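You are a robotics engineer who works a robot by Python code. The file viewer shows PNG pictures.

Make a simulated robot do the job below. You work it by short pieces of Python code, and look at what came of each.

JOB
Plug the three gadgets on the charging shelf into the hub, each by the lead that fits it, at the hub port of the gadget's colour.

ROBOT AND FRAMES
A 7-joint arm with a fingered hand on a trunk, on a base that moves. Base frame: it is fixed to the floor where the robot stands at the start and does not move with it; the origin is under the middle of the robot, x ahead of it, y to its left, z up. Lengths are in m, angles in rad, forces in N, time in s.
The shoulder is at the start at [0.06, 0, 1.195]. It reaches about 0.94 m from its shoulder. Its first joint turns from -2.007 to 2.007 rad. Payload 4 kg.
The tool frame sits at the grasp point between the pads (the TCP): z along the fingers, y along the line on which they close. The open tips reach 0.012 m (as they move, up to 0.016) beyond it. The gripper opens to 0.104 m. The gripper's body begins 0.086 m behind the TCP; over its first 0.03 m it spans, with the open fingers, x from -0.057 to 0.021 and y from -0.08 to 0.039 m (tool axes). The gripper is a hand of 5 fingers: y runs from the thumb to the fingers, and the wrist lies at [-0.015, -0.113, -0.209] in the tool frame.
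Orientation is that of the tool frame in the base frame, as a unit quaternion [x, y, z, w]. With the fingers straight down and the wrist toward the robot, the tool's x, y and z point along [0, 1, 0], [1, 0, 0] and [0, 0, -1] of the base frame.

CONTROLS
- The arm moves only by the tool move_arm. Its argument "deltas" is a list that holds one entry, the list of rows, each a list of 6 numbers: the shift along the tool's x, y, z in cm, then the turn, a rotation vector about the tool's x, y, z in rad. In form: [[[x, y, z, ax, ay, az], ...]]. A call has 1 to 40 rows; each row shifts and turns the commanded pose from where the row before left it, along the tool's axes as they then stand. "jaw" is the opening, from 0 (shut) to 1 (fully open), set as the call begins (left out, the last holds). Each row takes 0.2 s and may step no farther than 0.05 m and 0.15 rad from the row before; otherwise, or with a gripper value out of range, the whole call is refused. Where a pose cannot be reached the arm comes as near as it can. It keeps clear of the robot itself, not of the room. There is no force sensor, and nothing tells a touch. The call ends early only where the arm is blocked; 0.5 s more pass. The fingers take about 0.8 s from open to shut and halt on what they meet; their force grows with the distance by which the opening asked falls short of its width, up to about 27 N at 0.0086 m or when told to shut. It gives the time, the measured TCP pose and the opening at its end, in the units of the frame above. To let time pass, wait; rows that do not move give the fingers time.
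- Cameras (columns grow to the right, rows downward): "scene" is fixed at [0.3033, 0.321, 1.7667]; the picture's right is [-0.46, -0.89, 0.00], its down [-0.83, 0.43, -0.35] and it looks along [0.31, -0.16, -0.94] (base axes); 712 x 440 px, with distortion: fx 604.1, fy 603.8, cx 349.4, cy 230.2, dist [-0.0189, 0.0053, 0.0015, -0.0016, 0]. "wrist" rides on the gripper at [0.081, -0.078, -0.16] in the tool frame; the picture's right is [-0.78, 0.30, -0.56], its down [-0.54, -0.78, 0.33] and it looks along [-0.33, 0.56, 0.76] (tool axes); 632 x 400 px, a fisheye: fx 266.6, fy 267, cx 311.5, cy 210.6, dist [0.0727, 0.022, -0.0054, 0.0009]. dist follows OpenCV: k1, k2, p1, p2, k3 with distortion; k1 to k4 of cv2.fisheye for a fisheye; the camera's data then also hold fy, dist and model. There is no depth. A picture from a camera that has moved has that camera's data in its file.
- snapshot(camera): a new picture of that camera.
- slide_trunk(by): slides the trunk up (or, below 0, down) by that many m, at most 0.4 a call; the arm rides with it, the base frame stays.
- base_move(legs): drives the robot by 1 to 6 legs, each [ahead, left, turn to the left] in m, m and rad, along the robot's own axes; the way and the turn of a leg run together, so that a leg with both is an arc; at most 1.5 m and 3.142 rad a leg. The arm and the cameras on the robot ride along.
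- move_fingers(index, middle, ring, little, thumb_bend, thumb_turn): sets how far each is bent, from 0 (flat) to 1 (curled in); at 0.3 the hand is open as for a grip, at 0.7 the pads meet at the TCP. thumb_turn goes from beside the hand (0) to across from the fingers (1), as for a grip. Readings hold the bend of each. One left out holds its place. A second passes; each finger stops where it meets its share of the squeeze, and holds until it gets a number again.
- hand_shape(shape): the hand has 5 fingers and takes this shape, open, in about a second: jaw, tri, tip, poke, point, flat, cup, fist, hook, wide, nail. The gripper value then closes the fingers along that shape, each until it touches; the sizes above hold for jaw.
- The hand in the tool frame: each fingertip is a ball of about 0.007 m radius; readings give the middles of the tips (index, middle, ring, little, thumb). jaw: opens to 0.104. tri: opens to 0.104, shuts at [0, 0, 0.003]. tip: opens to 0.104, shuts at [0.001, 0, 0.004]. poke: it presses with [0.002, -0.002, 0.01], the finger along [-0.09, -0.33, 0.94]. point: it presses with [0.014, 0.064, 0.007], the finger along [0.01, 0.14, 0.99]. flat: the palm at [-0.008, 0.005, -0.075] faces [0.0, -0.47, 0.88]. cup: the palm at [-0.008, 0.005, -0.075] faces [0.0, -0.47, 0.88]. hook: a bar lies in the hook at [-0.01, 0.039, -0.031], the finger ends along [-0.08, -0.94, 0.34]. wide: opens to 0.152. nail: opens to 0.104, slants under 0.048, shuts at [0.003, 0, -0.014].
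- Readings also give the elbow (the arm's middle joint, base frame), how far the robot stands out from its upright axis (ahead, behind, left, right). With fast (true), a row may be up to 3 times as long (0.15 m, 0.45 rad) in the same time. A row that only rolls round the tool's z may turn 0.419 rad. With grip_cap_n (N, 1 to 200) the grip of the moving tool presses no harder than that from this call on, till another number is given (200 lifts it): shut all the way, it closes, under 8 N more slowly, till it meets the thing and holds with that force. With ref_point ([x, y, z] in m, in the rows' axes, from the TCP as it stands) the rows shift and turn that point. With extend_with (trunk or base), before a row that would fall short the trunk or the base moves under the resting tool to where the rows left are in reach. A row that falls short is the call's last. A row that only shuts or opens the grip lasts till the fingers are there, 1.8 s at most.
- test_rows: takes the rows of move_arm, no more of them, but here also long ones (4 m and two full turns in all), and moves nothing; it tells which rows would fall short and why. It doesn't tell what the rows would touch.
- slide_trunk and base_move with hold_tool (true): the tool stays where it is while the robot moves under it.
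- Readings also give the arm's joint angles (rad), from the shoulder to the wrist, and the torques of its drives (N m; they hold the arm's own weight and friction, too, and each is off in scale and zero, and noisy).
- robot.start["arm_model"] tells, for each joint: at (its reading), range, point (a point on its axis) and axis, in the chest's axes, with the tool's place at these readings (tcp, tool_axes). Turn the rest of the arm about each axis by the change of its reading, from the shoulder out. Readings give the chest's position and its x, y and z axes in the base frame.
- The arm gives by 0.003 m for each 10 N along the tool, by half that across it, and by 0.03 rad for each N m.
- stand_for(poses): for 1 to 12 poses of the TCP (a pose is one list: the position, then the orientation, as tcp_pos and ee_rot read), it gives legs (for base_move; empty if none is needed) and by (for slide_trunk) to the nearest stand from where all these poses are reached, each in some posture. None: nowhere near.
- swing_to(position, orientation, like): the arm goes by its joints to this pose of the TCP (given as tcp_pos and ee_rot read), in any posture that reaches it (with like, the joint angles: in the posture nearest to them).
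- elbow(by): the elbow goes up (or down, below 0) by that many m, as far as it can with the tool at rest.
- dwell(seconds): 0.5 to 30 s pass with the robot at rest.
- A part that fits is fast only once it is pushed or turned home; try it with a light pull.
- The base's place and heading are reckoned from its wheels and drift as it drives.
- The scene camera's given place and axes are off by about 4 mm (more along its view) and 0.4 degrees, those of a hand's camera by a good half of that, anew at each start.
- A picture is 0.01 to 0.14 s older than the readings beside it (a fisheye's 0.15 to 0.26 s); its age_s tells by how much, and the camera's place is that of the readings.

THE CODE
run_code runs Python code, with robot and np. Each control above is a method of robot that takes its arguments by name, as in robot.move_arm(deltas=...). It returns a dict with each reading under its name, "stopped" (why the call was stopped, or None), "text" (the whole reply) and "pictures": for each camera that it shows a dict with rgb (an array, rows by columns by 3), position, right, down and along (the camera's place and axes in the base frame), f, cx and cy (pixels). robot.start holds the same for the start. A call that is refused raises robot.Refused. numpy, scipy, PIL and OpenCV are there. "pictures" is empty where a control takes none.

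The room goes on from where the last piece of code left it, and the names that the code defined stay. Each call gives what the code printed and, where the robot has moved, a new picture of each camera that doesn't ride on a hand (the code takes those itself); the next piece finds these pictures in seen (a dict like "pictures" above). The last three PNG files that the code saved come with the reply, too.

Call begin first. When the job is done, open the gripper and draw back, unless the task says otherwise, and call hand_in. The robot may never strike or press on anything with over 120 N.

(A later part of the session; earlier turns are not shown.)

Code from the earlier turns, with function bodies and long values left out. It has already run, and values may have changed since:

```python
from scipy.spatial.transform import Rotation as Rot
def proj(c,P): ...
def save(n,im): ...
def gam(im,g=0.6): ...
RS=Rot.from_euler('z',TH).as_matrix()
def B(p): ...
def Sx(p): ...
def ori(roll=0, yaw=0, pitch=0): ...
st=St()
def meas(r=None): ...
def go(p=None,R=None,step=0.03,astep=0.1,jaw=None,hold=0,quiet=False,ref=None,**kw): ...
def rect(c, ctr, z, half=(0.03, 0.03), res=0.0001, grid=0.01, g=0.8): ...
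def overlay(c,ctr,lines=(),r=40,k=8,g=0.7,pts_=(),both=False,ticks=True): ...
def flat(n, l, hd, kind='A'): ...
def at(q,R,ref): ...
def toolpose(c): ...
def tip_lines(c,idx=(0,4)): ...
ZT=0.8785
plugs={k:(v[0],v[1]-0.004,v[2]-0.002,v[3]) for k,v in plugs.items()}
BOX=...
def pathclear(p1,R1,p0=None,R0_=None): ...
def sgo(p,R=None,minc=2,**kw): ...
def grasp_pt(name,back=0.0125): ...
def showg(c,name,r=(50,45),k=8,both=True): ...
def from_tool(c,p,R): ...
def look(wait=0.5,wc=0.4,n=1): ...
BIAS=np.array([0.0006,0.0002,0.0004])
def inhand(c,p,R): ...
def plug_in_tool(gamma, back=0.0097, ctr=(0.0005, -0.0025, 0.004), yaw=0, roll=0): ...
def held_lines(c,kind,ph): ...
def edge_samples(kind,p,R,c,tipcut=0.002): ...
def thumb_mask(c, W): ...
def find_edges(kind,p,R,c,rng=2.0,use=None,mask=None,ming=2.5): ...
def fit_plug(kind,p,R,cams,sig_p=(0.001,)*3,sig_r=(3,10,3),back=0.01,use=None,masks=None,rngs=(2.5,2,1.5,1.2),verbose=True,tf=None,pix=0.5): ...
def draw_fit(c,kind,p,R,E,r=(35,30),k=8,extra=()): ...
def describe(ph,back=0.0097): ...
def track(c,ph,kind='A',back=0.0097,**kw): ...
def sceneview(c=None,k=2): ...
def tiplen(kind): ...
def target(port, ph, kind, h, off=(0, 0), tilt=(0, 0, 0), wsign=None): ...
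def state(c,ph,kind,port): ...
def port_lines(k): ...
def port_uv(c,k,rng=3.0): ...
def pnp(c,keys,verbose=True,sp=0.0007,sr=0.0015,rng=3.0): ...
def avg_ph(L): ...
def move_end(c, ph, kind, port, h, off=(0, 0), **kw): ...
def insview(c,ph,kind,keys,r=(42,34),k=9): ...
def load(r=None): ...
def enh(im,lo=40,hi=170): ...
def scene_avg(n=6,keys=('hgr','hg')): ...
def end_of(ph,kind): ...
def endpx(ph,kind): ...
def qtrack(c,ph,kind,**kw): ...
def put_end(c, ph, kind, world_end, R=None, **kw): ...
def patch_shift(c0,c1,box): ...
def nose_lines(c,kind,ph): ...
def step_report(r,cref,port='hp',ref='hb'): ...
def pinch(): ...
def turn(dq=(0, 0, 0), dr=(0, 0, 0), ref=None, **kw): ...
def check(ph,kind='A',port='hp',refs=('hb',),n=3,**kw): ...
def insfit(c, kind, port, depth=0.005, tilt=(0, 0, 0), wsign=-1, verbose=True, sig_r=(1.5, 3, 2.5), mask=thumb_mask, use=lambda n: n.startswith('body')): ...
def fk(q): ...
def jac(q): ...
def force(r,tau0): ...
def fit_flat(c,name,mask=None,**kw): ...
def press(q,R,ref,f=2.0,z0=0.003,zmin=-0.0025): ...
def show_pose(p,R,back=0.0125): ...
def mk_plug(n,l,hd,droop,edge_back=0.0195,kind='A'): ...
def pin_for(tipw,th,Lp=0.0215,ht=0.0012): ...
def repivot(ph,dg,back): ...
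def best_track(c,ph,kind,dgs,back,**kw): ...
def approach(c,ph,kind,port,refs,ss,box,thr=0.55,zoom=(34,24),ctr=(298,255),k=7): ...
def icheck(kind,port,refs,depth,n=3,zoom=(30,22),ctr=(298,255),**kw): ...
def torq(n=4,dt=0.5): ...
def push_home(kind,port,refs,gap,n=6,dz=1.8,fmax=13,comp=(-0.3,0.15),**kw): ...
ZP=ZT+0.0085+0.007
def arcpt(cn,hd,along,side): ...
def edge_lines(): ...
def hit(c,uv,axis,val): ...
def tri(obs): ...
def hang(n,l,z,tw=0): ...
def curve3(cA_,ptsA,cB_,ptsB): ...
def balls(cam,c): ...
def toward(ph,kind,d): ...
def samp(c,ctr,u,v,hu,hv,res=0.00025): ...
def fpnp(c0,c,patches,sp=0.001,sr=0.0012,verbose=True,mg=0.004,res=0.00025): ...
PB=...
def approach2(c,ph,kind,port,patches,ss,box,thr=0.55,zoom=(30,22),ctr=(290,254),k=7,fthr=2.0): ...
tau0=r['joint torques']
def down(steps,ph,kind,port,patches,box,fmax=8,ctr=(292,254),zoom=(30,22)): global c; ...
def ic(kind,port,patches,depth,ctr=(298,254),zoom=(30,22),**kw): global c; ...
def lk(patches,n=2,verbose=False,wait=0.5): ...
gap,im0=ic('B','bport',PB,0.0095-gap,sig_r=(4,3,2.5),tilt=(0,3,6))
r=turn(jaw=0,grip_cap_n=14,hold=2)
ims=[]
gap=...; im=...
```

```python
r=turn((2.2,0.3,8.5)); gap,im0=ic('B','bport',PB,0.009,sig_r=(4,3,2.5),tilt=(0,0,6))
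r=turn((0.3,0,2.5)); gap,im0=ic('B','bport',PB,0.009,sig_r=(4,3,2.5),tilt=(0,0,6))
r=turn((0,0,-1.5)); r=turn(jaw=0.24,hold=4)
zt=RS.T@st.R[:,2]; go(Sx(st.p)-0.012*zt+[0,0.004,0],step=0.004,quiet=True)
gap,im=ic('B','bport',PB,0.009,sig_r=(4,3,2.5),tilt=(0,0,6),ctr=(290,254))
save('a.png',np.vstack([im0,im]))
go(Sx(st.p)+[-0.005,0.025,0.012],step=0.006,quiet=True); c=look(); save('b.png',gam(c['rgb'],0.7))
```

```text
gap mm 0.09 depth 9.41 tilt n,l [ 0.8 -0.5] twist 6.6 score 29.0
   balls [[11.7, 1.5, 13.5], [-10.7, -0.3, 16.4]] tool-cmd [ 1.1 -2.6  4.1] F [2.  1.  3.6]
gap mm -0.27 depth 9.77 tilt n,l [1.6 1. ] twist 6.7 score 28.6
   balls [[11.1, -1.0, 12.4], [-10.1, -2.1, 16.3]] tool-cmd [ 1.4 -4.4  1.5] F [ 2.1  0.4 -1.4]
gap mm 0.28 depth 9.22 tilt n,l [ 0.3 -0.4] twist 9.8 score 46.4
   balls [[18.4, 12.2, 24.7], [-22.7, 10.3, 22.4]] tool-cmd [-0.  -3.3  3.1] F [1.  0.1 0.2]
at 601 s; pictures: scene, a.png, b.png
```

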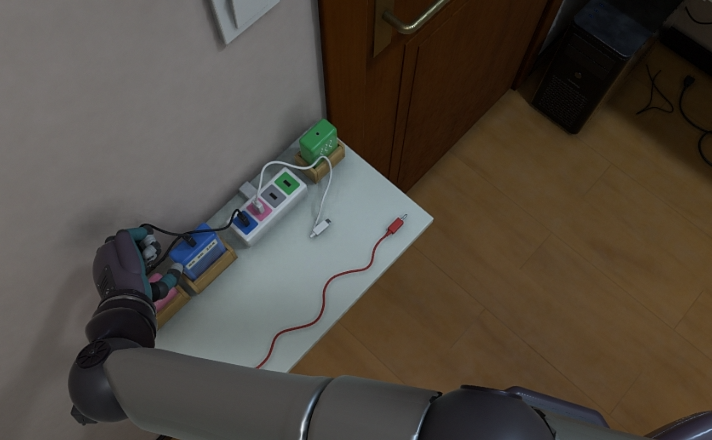

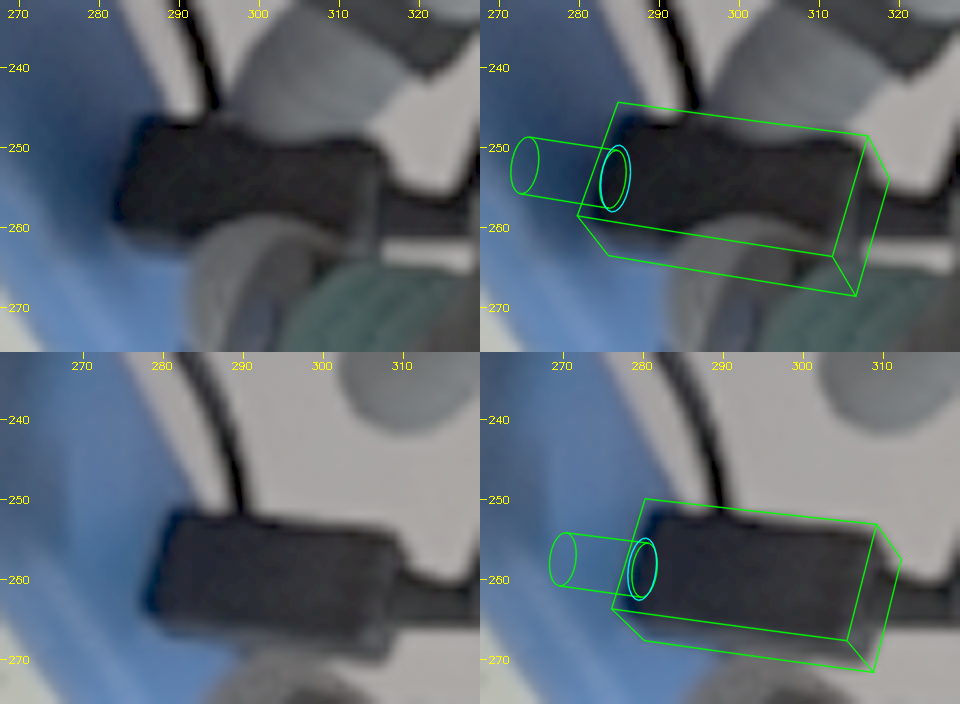

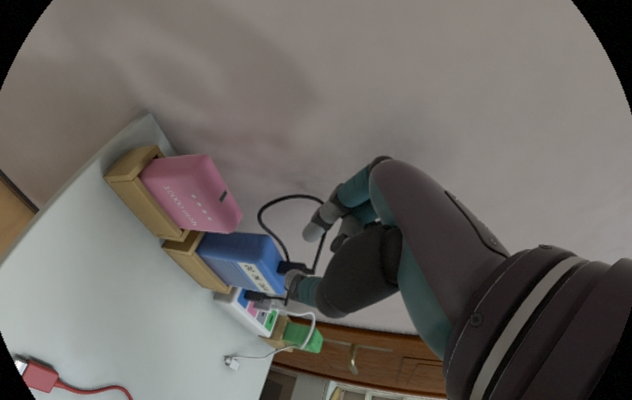

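```python
BOX['bplug']=(0.727,0.742,0.155,0.167,0.989,1.026); BOX['hplugs']=(0.726,0.743,0.043,0.083,0.91,0.95)
sgo(Sx(st.p)+[-0.07,0.02,0.01],step=0.012,quiet=True)
st.last=robot.hand_shape(shape='poke'); st.last=robot.move_fingers(index=0.70); it2=np.array(st.last['fingertips'][0]); print(it2)
R2=ori(pitch=35,yaw=0)
sgo([0.61,0.10,0.98],R2,step=0.02,quiet=True)
s=scene_avg(4)
sgo(at([0.635,0.0,0.925],R2,it2),R2,step=0.02)
c=look(n=2)
save('a.png',rect(s,(0.665,0.08),ZT+0.004,(0.14,0.23),0.0004)); save('b.png',rect(c,(0.66,0.01),ZT+0.008,(0.06,0.07),0.0002)); save('c.png',gam(c['rgb'],0.7))
```

```text
[0.0064 0.008  0.004 ]
scene offset px [0.05 0.05]
tcp [ 0.6232 -0.0077  0.9287] err mm [-2.9 -1.3  5. ] rot err [ 0.07  0.28 -0.32] open 0.0293 q [-0.579, 1.035, -0.274, 1.972, 0.031, -1.086, 0.243]
at 611 s; pictures: scene, a.png, b.png, c.png
```

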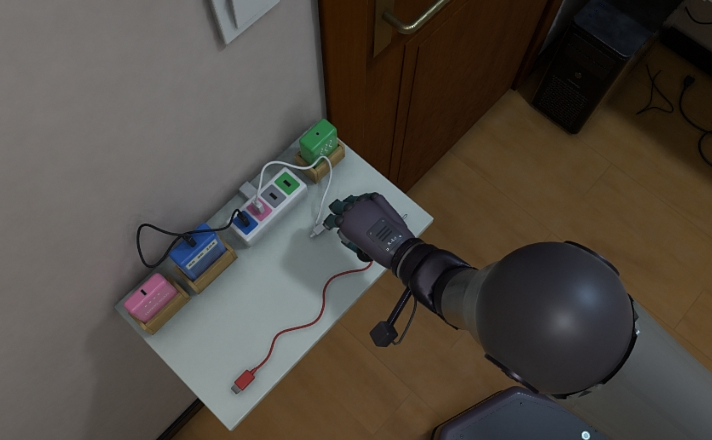

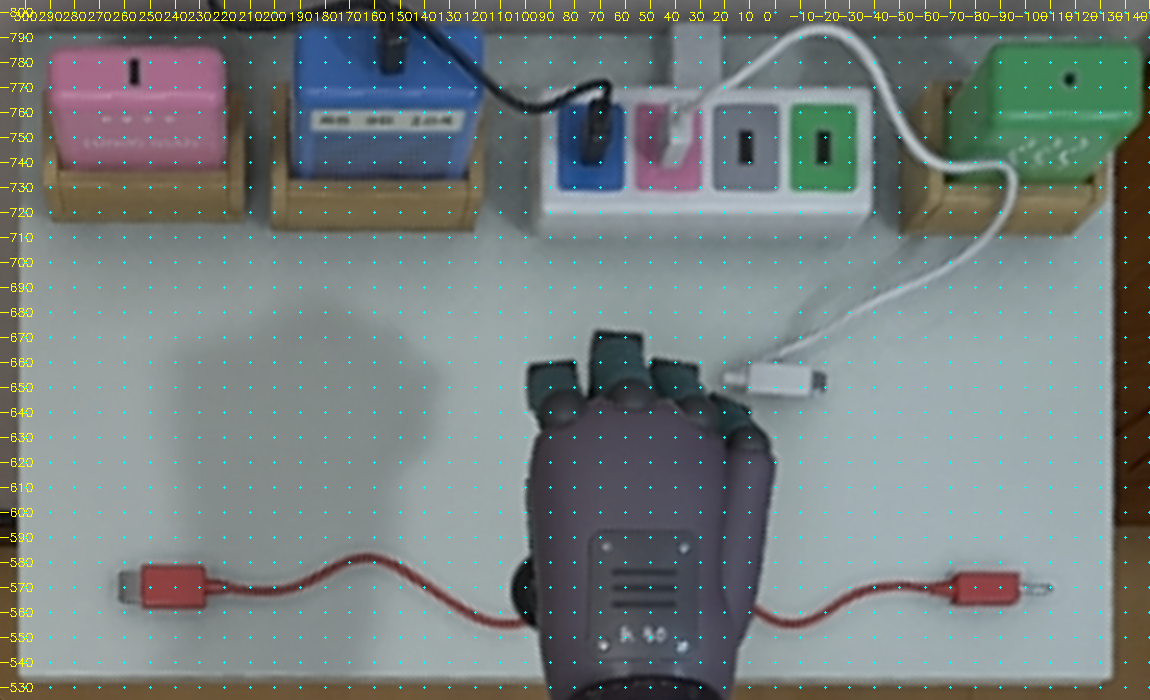

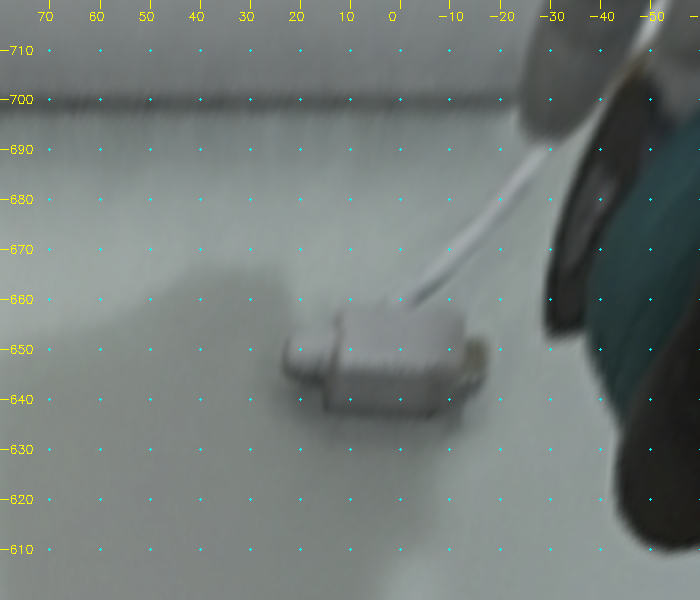

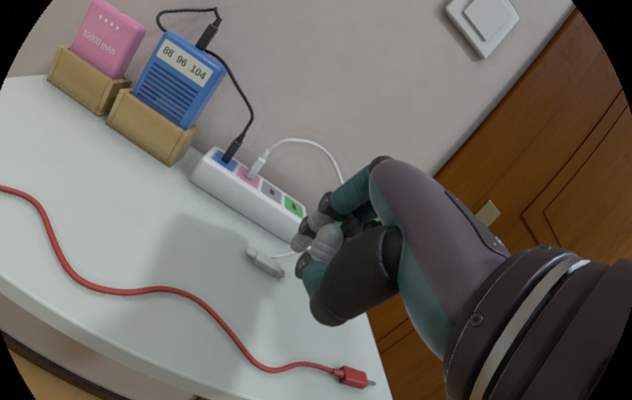

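```python
print(st.last['fingertips'][0],st.last['bend'])
st.last=robot.move_fingers(index=0.70); it2=np.array(st.last['fingertips'][0]); print(it2,st.last['bend'])
c=look(n=2); c=pnp(c,['pport','hgr'],sp=0.0015)
plugs['wC']=('C',0.651,-0.012,-90); fit_flat(c,'wC'); save('a.png',fit_flat(c,'wC'))
tp,tR=toolpose(c); dp=Sx(st.p-tp); print(dp)
```

```text
[0.0062, 0.0073, 0.0051] [0.7, 0.93, 0.95, 0.96, 1.0, 0.98]
[0.0062 0.0073 0.0051] [0.7, 0.93, 0.95, 0.96, 1.0, 0.98]
pnp shift mm [ 0.23 -0.7   0.96] rot [ 0.   -0.01 -0.  ] res {'hgr': [0.0, -0.0]}
fit shift mm [2.28 2.72 0.01] rot deg [ 0.1 -0.  -1.9] sd [0.19 0.25 0.1  0.3  0.29 1.36] n [91] cost 17.2
wC [  0.6534  -0.0143 -91.936 ]
fit shift mm [0.07 0.01 0.01] rot deg [ 0.1 -0.  -0.5] sd [0.19 0.25 0.1  0.3  0.29 1.37] n [91] cost 15.1
wC [  0.6533  -0.0143 -92.4429]
[ 0.0013  0.0015 -0.004 ]
at 612 s; pictures: scene, a.png
```

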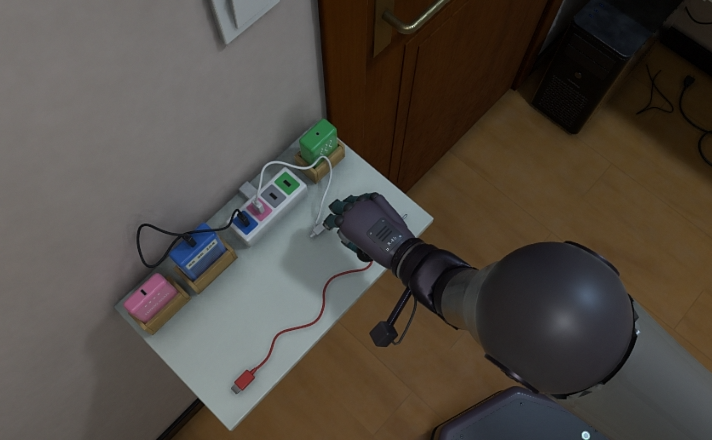

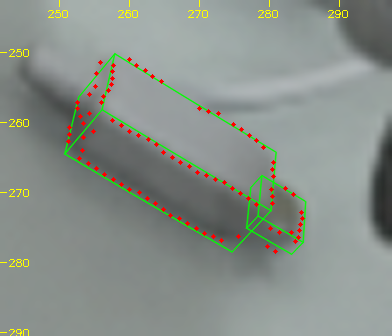

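```python
def sync(c):
    tp,tR=toolpose(c); print('sync',np.round(Sx(st.p-tp)*1000,1),np.round(np.degrees(Rot.from_matrix(st.R@tR.T).as_rotvec()),2)); st.p=tp+B(BIAS)*0; st.R=tR.copy()
sync(c)
q=grasp_pt('wC',0.012); q[2]=ZP; print(q)
go(at(q+[0,0,0.008],R2,it2),R2,step=0.006,quiet=True)
z=press(q,R2,it2,f=1.8,zmin=-0.004)
c=look(n=1); ims=[overlay(c,(295,255),tip_lines(c),r=(36,36),k=4)]; print(st.last['fingertips'][0])
for (n_,l_) in [(0.650,0.03),(0.645,0.07),(0.64,0.11)]:
    r=go(at([n_,l_,ZP+z],R2,it2),R2,step=0.004,quiet=True); print(r['fingertips'][0],Sx(np.array(r['tcp_pos'])-st.p))
    c=look(n=1); ims.append(overlay(c,(295,255),tip_lines(c),r=(36,36),k=4))
save('a.png',np.hstack(ims)); save('b.png',gam(c['rgb'],0.7))
```

```text
sync [ 1.3  1.5 -4. ] [ 0.01 -0.16  0.25]
[ 0.6538 -0.0023  0.894 ]
2.0 [ 0.1  0.5 -0.2]; 1.0 [ 3.   0.5 -1.9]; 0.0 [-0.   0.2  0.3]; -1.0 [ 1.   0.  -0.5]; -2.0 [-0.1  0.2  0.8]; -3.0 [2.1 0.9 2.5]; 
[0.0056, 0.0065, 0.0042]
[0.0056, 0.0065, 0.0042] [ 0.0009 -0.      0.0021]
[0.0056, 0.0065, 0.0042] [-0.0004 -0.0005  0.0017]
[0.0056, 0.0065, 0.0042] [-0.0014 -0.0014  0.0009]
at 628 s; pictures: scene, a.png, b.png
```

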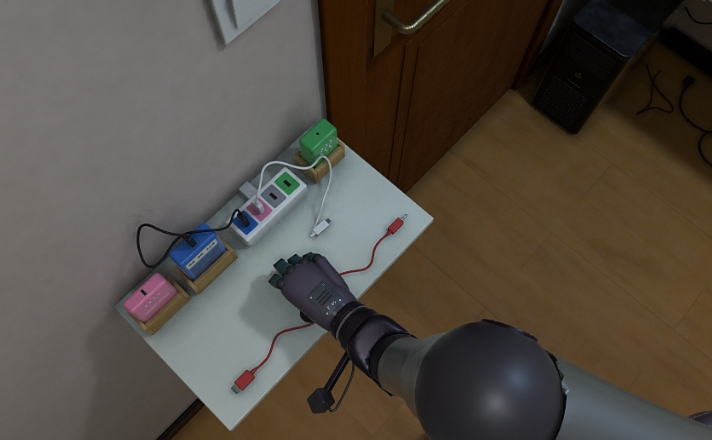

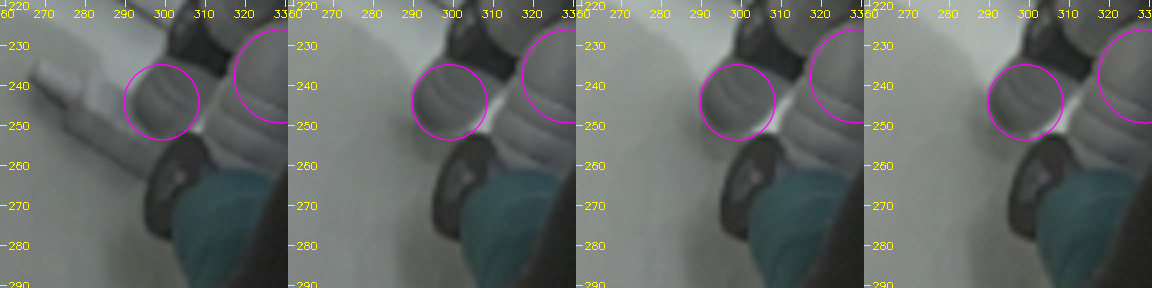

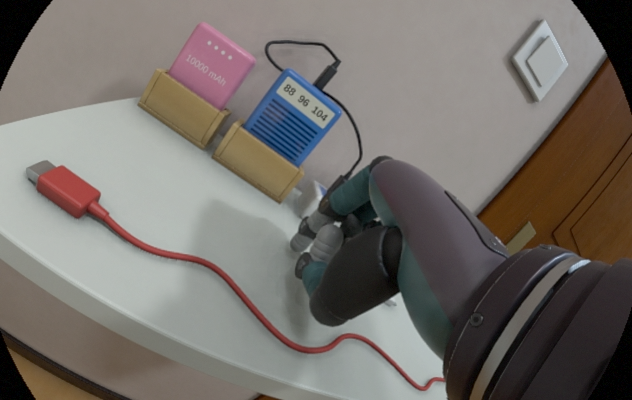

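```python
go(Sx(st.p)+[0,0,0.012],step=0.006,quiet=True)
it2=np.array(st.last['fingertips'][0])
go(at(q+[0,0,0.008],R2,it2),R2,step=0.015,quiet=True)
def press2(q,R,ref,z0=0.002,zs=(0,-0.001,-0.002,-0.003,-0.004,-0.005),f=2.5):
    r=go(at(np.array(q)+[0,0,z0],R,ref),R,step=0.002,quiet=True); t0=np.array(r['joint torques'])
    for z in zs:
        r=go(at(np.array(q)+[0,0,z],R,ref),R,quiet=True); F=force(r,t0)[0]; p_,R_=meas(r); tip=Sx(p_+R_@np.array(r['fingertips'][0]))
        print(round(z*1000,1),F,'tip-q',np.round((tip-q)*1000,1))
        if F[2]>f: break
    return z
z=press2(q,R2,it2,f=3)
c=look(n=2); c=pnp(c,['hgr'],sp=0.0015); tp,tR=toolpose(c); print(Sx(tp+tR@c['tips'][0])-q)
im=fit_flat(c,'wC')
save('a.png',overlay(c,(290,250),tip_lines(c),r=(36,36),k=8))
```

```text
0 [-0.4  0.3  0.2] tip-q [-1.2  0.4  2.5]
-1.0 [-0.3  0.4  0.6] tip-q [-0.2 -1.3  2.3]
-2.0 [ 0.5 -0.4  1.5] tip-q [-1.1  0.2  1.1]
-3.0 [-0.1  1.   5.4] tip-q [-0.5 -0.8  0.4]
pnp shift mm [-0.   -0.82  0.62] rot [ 0. -0. -0.] res {'hgr': [0.0, 0.0]}
[-0.0011 -0.002  -0.0003]
fit shift mm [-0.02  0.48 -0.  ] rot deg [ 0.1  0.  -1.7] sd [0.24 0.29 0.1  0.3  0.29 1.75] n [81] cost 18.5
wC [  0.6535  -0.0143 -94.1146]
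at 636 s; pictures: scene, a.png
```

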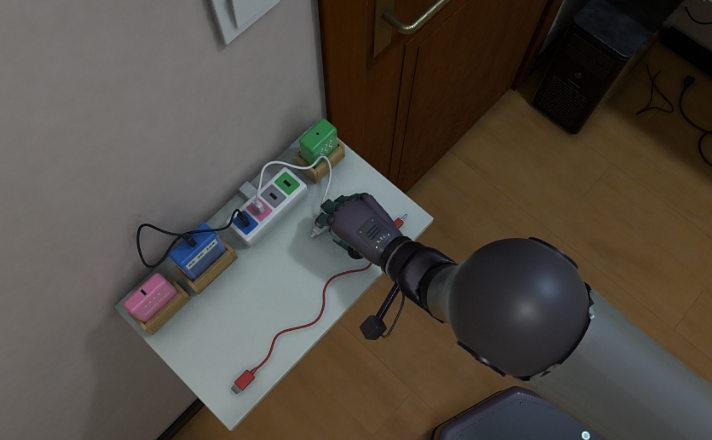

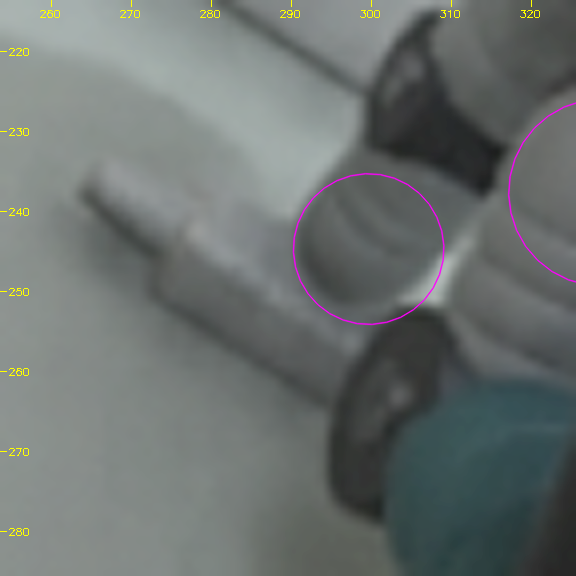

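```python
t0=None; ims=[overlay(c,(290,250),tip_lines(c),r=(36,36),k=5)]
for dl in (0.005,0.012):
    r=go(at(q+[0,dl,z],R2,it2),R2,step=0.002,quiet=True); p_,R_=meas(r); print(np.round((Sx(p_+R_@np.array(r['fingertips'][0]))-q)*1000,1),r['fingertips'][0])
    c=look(n=1); ims.append(overlay(c,(290,250),tip_lines(c),r=(36,36),k=5))
save('a.png',np.hstack(ims))
```

```text
[-3.1  0.8 -0.9] [0.0048, 0.0051, 0.0043]
[-4.1 11.   1. ] [0.006, 0.0056, 0.003]
at 639 s; pictures: scene, a.png
```

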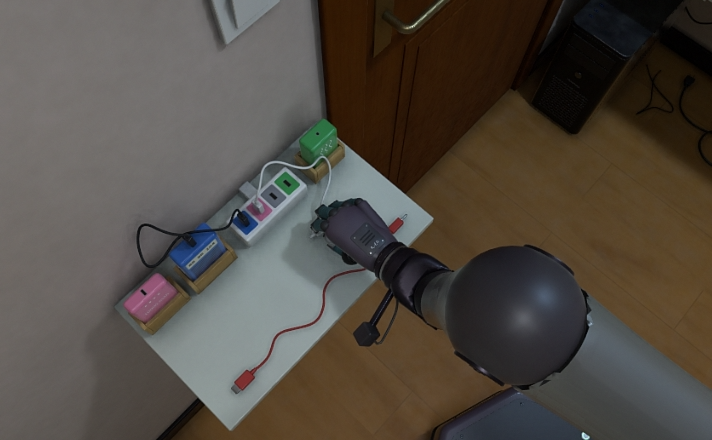

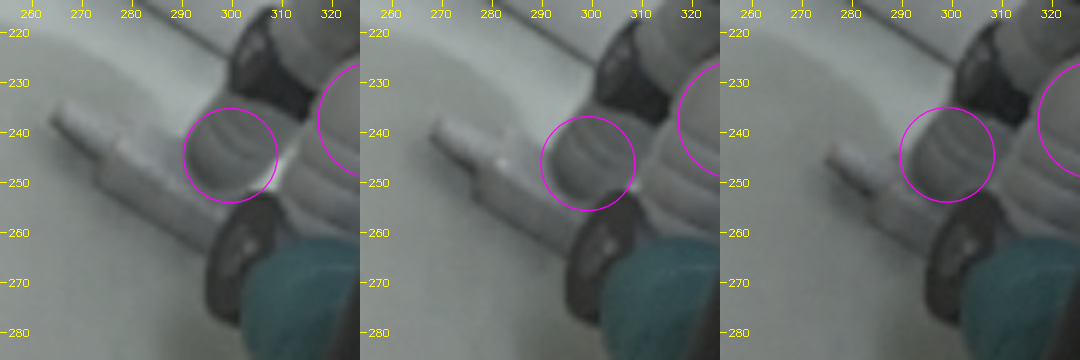

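```python
go(Sx(st.p)+[0,0,0.012],step=0.004,quiet=True)
it2=np.array(st.last['fingertips'][0]); print(it2)
R2=ori(pitch=25)
go(at([0.632,0.017,ZP+0.008],R2,it2),R2,ref=it2,step=0.006,quiet=True)
c=look(n=2); c=pnp(c,['hgr'],sp=0.0015); tp,tR=toolpose(c); print(Sx(tp+tR@c['tips'][0]))
plugs['wC']=('C',0.653,-0.012,-92); fit_flat(c,'wC'); save('a.png',fit_flat(c,'wC'))
s=scene_avg(3); save('b.png',rect(c,(0.66,0.01),ZT+0.008,(0.06,0.07),0.0002))
```

```text
[0.0045 0.0018 0.0029]
pnp shift mm [-0.36 -0.46 -0.54] rot [-0.  0. -0.] res {'hgr': [-0.0, 0.0]}
[0.6306 0.0162 0.9029]
fit shift mm [ 1.08 -0.58  0.  ] rot deg [ 0.   0.  -2.3] sd [0.28 0.32 0.1  0.3  0.3  1.69] n [59] cost 9.0
wC [  0.652  -0.013 -94.332]
fit shift mm [ 0.05 -0.05  0.  ] rot deg [ 0.   0.  -0.5] sd [0.28 0.33 0.1  0.3  0.3  1.7 ] n [57] cost 9.0
wC [  0.6518  -0.0131 -94.809 ]
scene offset px [0.05 0.05]
at 642 s; pictures: scene, a.png, b.png
```

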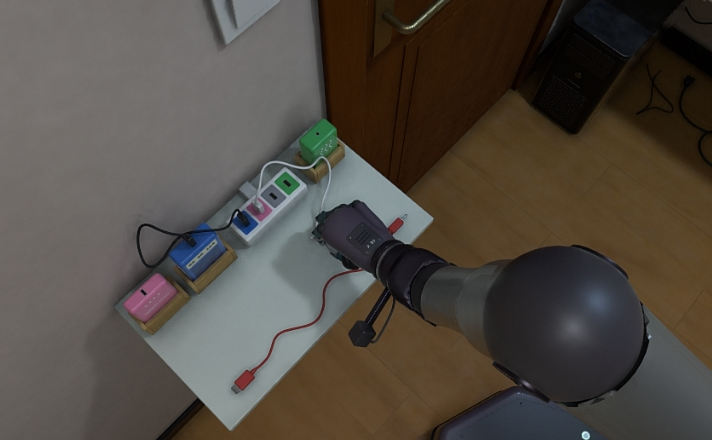

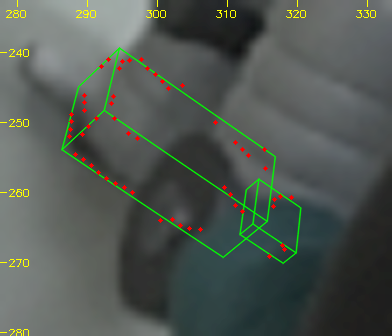

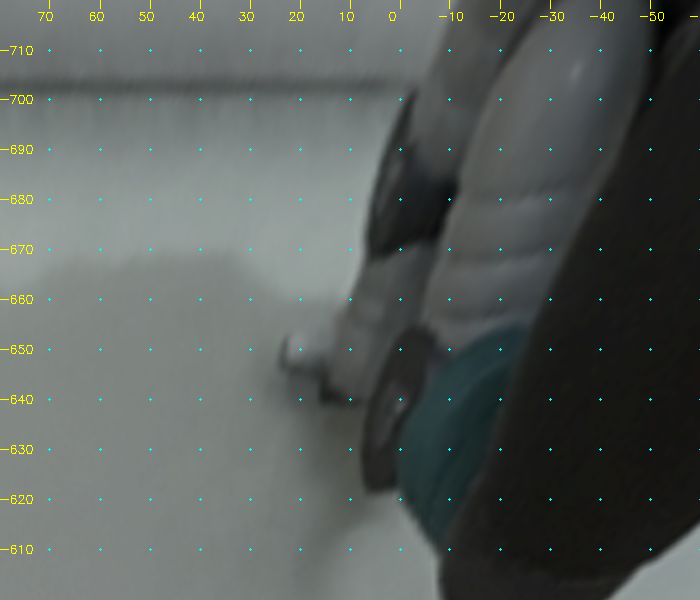

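```python
cn=grasp_pt('wC',0.005)[:2]; zb=ZT+0.0075
def tipmeas(r): 
    p_,R_=meas(r); return Sx(p_+R_@np.array(r['fingertips'][0]))
r=go(at([*arcpt(cn,85,0.017,-0.017),ZP+0.006],R2,it2),R2,step=0.004,quiet=True)
r=go(at([*arcpt(cn,85,0.017,-0.017),zb],R2,it2),R2,step=0.003,quiet=True); print(tipmeas(r))
ims=[]
for hd in (85,65,45,25):
    r=go(at([*arcpt(cn,hd,0.017,-0.013),zb],R2,it2),R2,step=0.002,quiet=True); print(tipmeas(r))
r=go(at([*arcpt(cn,25,0.017,-0.017),zb],R2,it2),R2,step=0.002,quiet=True)
r=go(Sx(st.p)+[0,0,0.016],step=0.004,quiet=True)
r=go(Sx(st.p)+[-0.02,-0.045,0.012],step=0.01,quiet=True)
c=look(n=2); s=scene_avg(3)
save('a.png',rect(c,(0.66,0.0),ZT+0.008,(0.06,0.07),0.0002)); save('b.png',rect(s,(0.66,0.0),ZT+0.008,(0.06,0.07),0.0002))
```

```text
[0.6348 0.0092 0.8877]
[0.6383 0.0088 0.8874]
[0.646  0.0116 0.8881]
[0.6526 0.0142 0.8876]
[0.6602 0.0102 0.8884]
scene offset px [0.05 0.05]
at 653 s; pictures: scene, a.png, b.png
```

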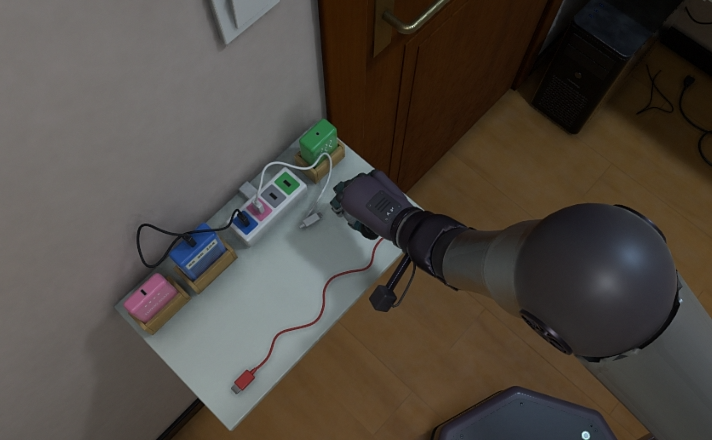

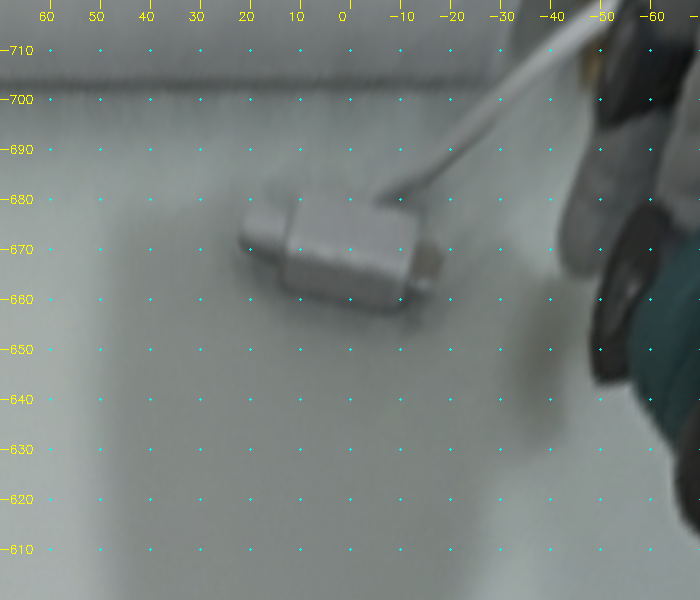

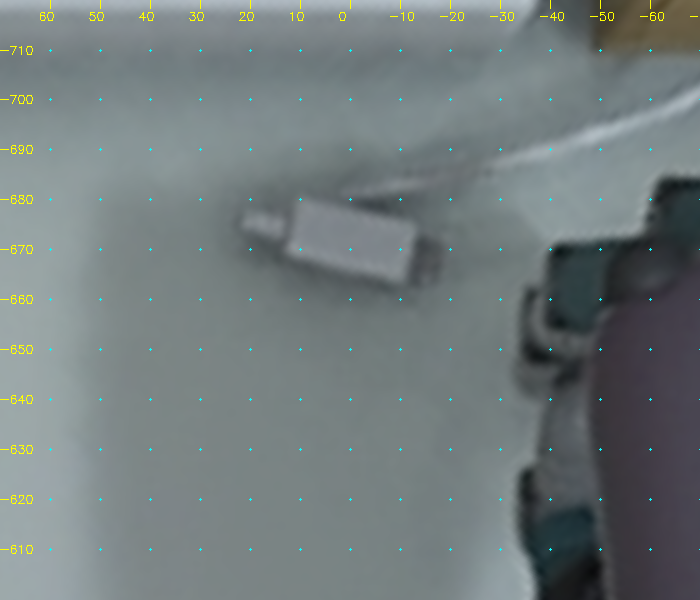

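```python
plugs['wC']=('C',0.669,-0.0125,-103); cn=grasp_pt('wC',0.025)[:2]; it2=np.array(st.last['fingertips'][0]); print(it2)
zb=ZT+0.0068
p0=arcpt(cn,-103,0.034,-0.0115)+[0.001,0]
r=go(at([*p0,ZP+0.012],R2,it2),R2,step=0.008,quiet=True)
r=go(at([*p0,zb],R2,it2),R2,step=0.003,quiet=True); print(tipmeas(r))
c=look(n=1); ims=[overlay(c,(290,250),tip_lines(c),r=(45,40),k=4)]
for hd,al in ((-115,0.029),(-130,0.023),(-145,0.022),(-160,0.022)):
    r=go(at([*arcpt(cn,hd,al,-0.013),zb],R2,it2),R2,step=0.002,quiet=True); print(tipmeas(r))
    if hd in(-130,-160): c=look(n=1); ims.append(overlay(c,(290,250),tip_lines(c),r=(45,40),k=4))
save('a.png',np.hstack(ims)); save('b.png',rect(c,(0.66,0.01),ZT+0.008,(0.05,0.05),0.0002))
```

```text
[0.0045 0.0018 0.0029]
[ 0.6777 -0.0252  0.8885]
[ 0.6725 -0.0211  0.8878]
[ 0.6693 -0.0148  0.8876]
[ 0.6626 -0.0138  0.8889]
[ 0.6583 -0.0095  0.889 ]
at 664 s; pictures: scene, a.png, b.png
```

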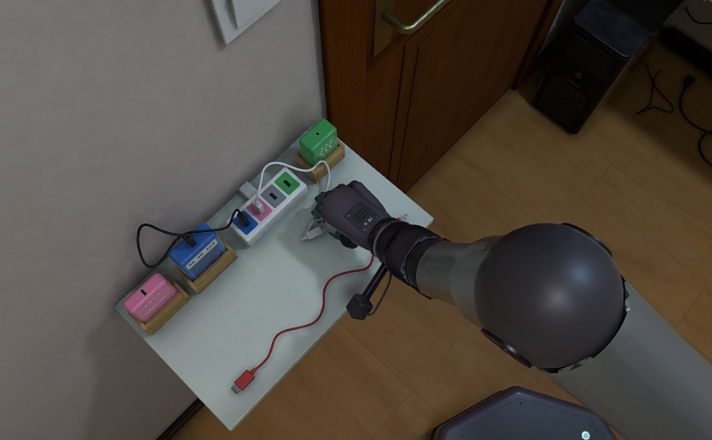

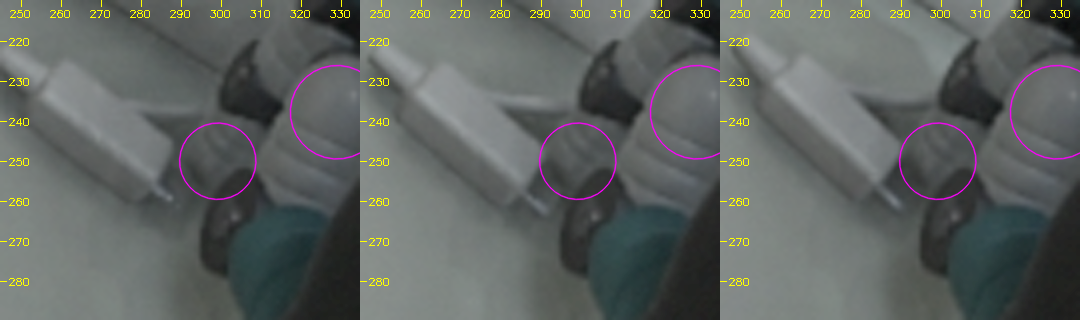

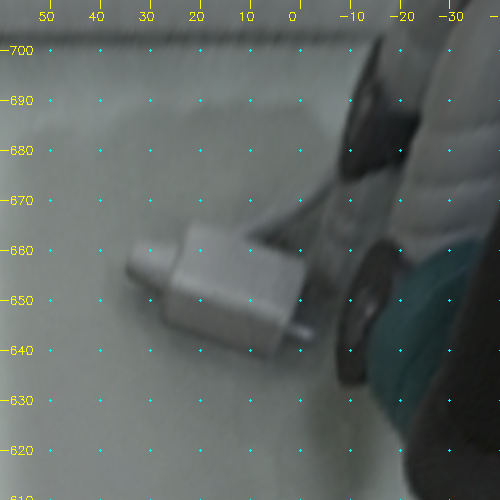

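```python
ims=[]
for (n_,l_) in [(0.657,0.01),(0.655,0.04),(0.653,0.07)]:
    r=go(at([n_,l_,zb-0.0005],R2,it2),R2,step=0.003,quiet=True); print(tipmeas(r))
    c=look(n=1); ims.append(overlay(c,(280,245),tip_lines(c),r=(50,45),k=4))
save('a.png',np.hstack(ims)); save('b.png',sceneview(k=3))
```

```text
[0.6569 0.0095 0.8863]
[0.6536 0.0389 0.8879]
[0.6518 0.0682 0.8892]
at 672 s; pictures: scene, a.png, b.png
```

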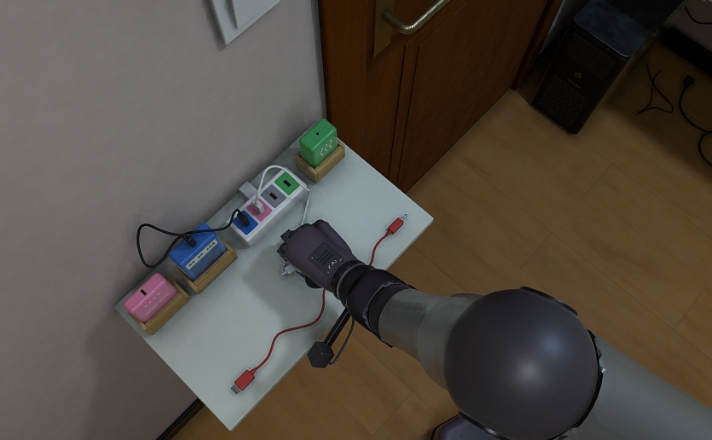

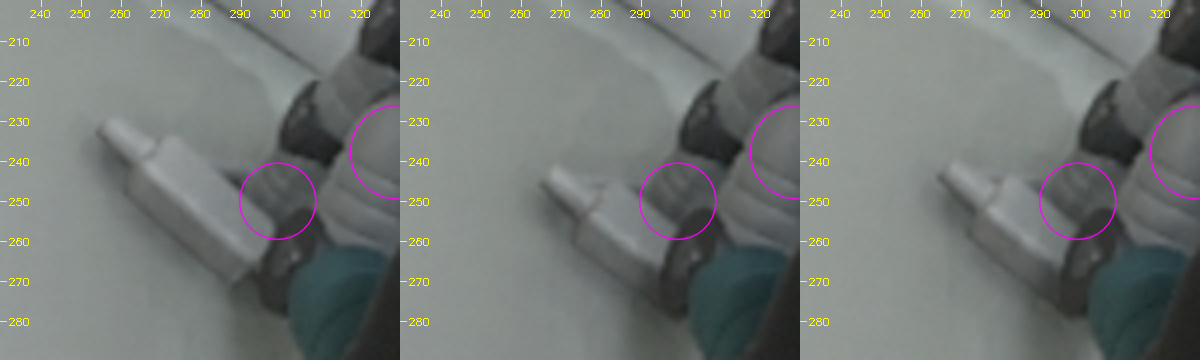

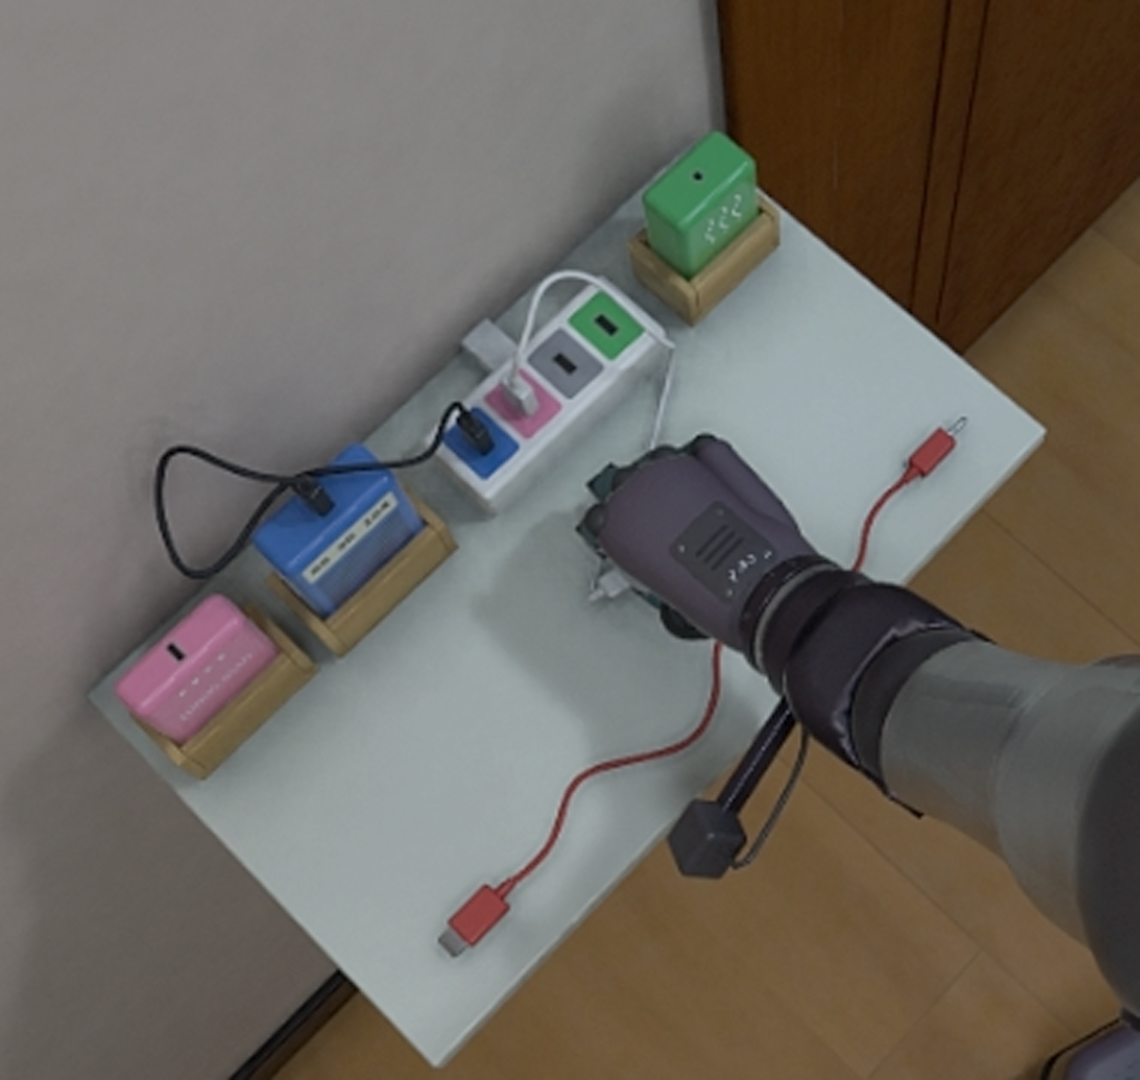

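```python
ims=[]
for (n_,l_) in [(0.652,0.11),(0.652,0.15),(0.652,0.19)]:
    r=go(at([n_,l_,zb-0.001],R2,it2),R2,step=0.004,quiet=True); print(tipmeas(r))
    c=look(n=1); ims.append(overlay(c,(280,245),tip_lines(c),r=(50,45),k=4))
save('a.png',np.hstack(ims)); save('b.png',sceneview(k=3))
```

```text
[0.6507 0.1085 0.8889]
[0.6515 0.1486 0.8887]
[0.6494 0.1903 0.8881]
at 682 s; pictures: scene, a.png, b.png
```

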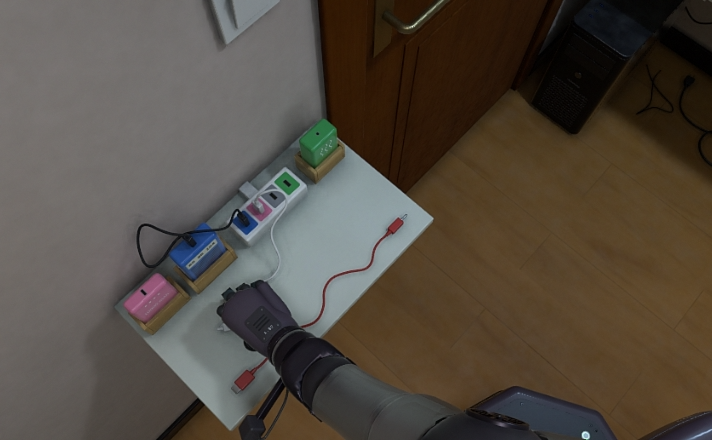

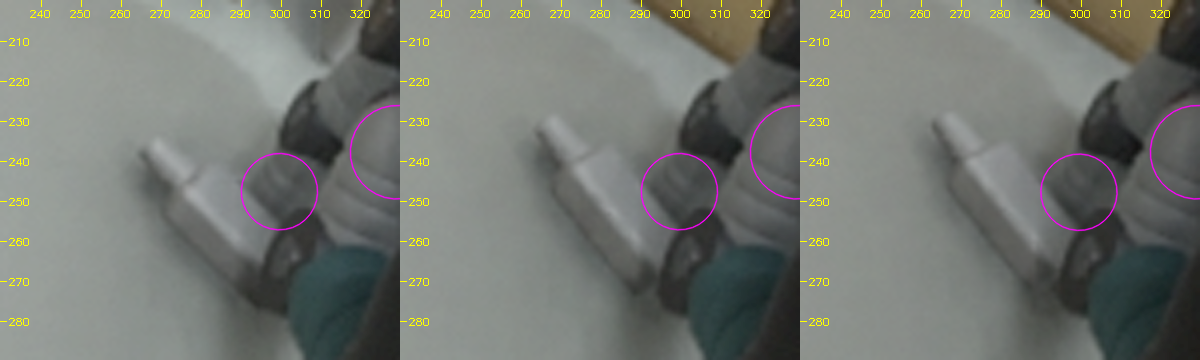

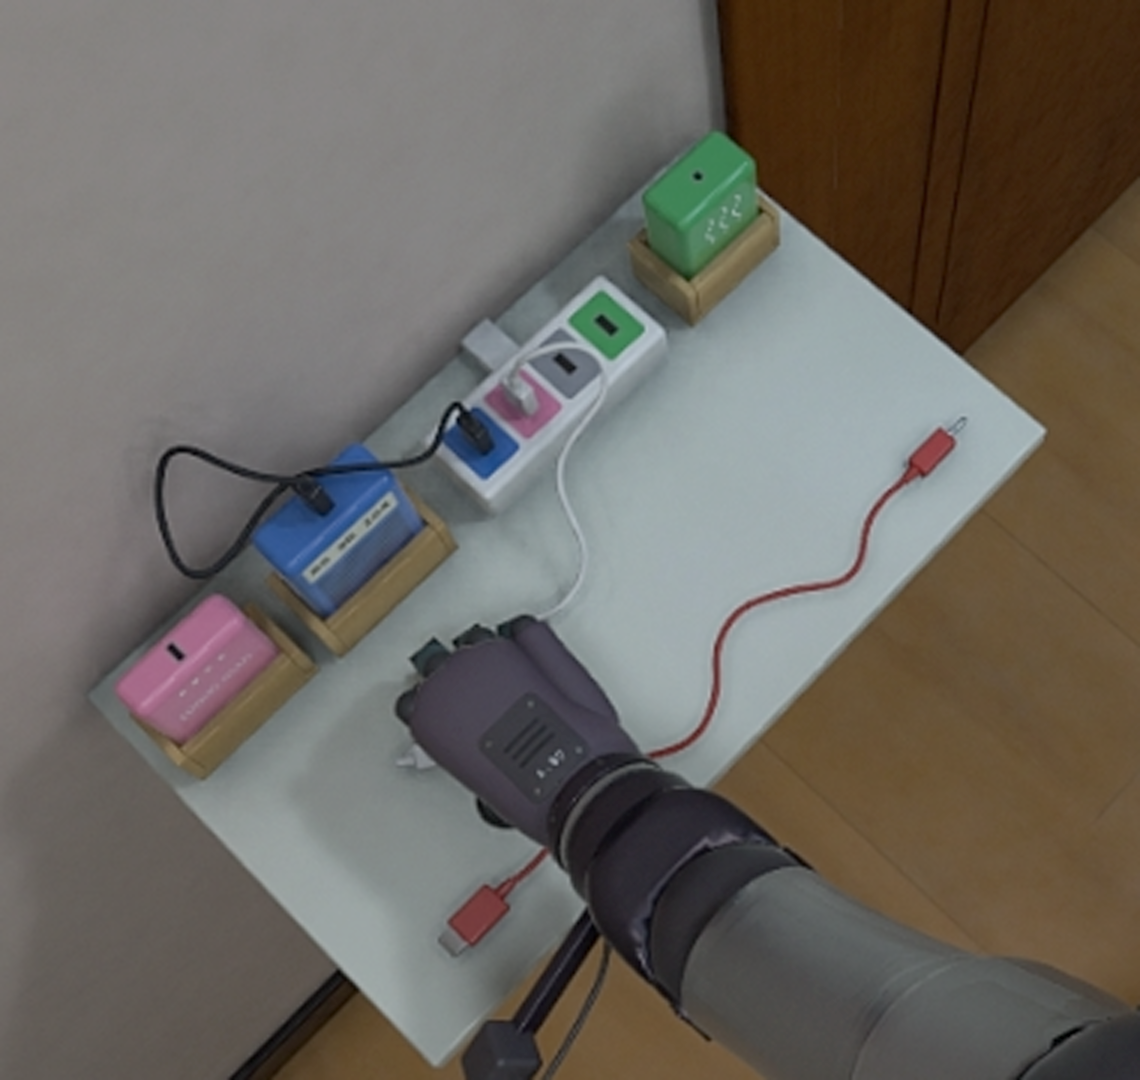

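```python
def fit_search(c,name,dn=(-0.003,0,0.003),dl=(-0.003,0,0.003),dh=(-10,0,10),mask=None):
    kind,n,l,hd=plugs[name]; best=None
    for a in dn:
        for b in dl:
            for h in dh:
                (pp,RR),E=fit_plug(kind,*flat(n+a,l+b,hd+h,kind),[c],sig_p=(0.003,0.003,0.0001),sig_r=(0.3,0.3,6),masks=[mask],rngs=(3,2,1.5),verbose=False)
                sc_=sum(e[4]*np.exp(-((proj(c,pp+RR@e[1])-e[2])@e[3])**2/0.5) for e in E[0])
                if best is None or sc_>best[0]: best=(sc_,pp,RR,E)
    sc_,pp,RR,E=best; q=Sx(pp); a=RS.T@RR[:,0]; plugs[name]=(kind,float(q[0]),float(q[1]),float(np.degrees(np.arctan2(a[1],a[0])))); print(name,np.round(plugs[name][1:],4),round(sc_,1))
    return draw_fit(c,kind,pp,RR,E[0],r=(32,30),k=5)
import time; t=time.time()
plugs['wC']=('C',0.634,0.185,-117); im=fit_search(c,'wC'); print(time.time()-t)
save('a.png',im); save('b.png',rect(c,(0.64,0.195),ZT+0.008,(0.04,0.04),0.00015))
```

```text
wC [   0.6342    0.1889 -123.1767] 45.7
5.086171865463257
at 682 s; pictures: a.png, b.png
```

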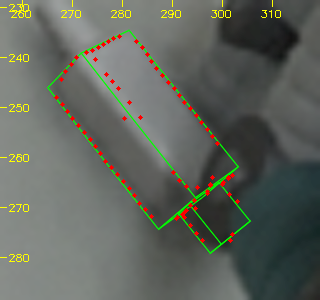

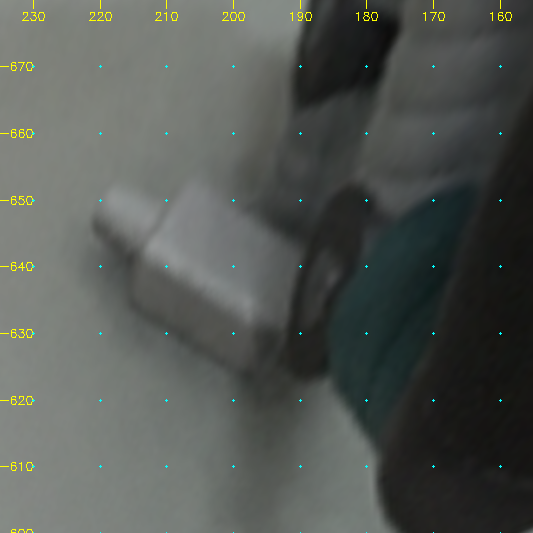

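```python
go(Sx(st.p)+[0.002,-0.002,0.02],step=0.004,quiet=True)
go(Sx(st.p)+[0,-0.045,0.015],step=0.01,quiet=True)
c=look(n=2); s=scene_avg(3); im=fit_search(c,'wC',dn=(0,),dl=(0,))
save('a.png',rect(c,(0.655,0.18),ZT+0.004,(0.06,0.07),0.0002)); save('b.png',rect(s,(0.655,0.18),ZT+0.004,(0.06,0.07),0.0002)); save('c.png',im)
```

```text
scene offset px [0.05 0.05]
wC [   0.6362    0.19   -128.0178] 51.3
at 686 s; pictures: scene, a.png, b.png, c.png
```

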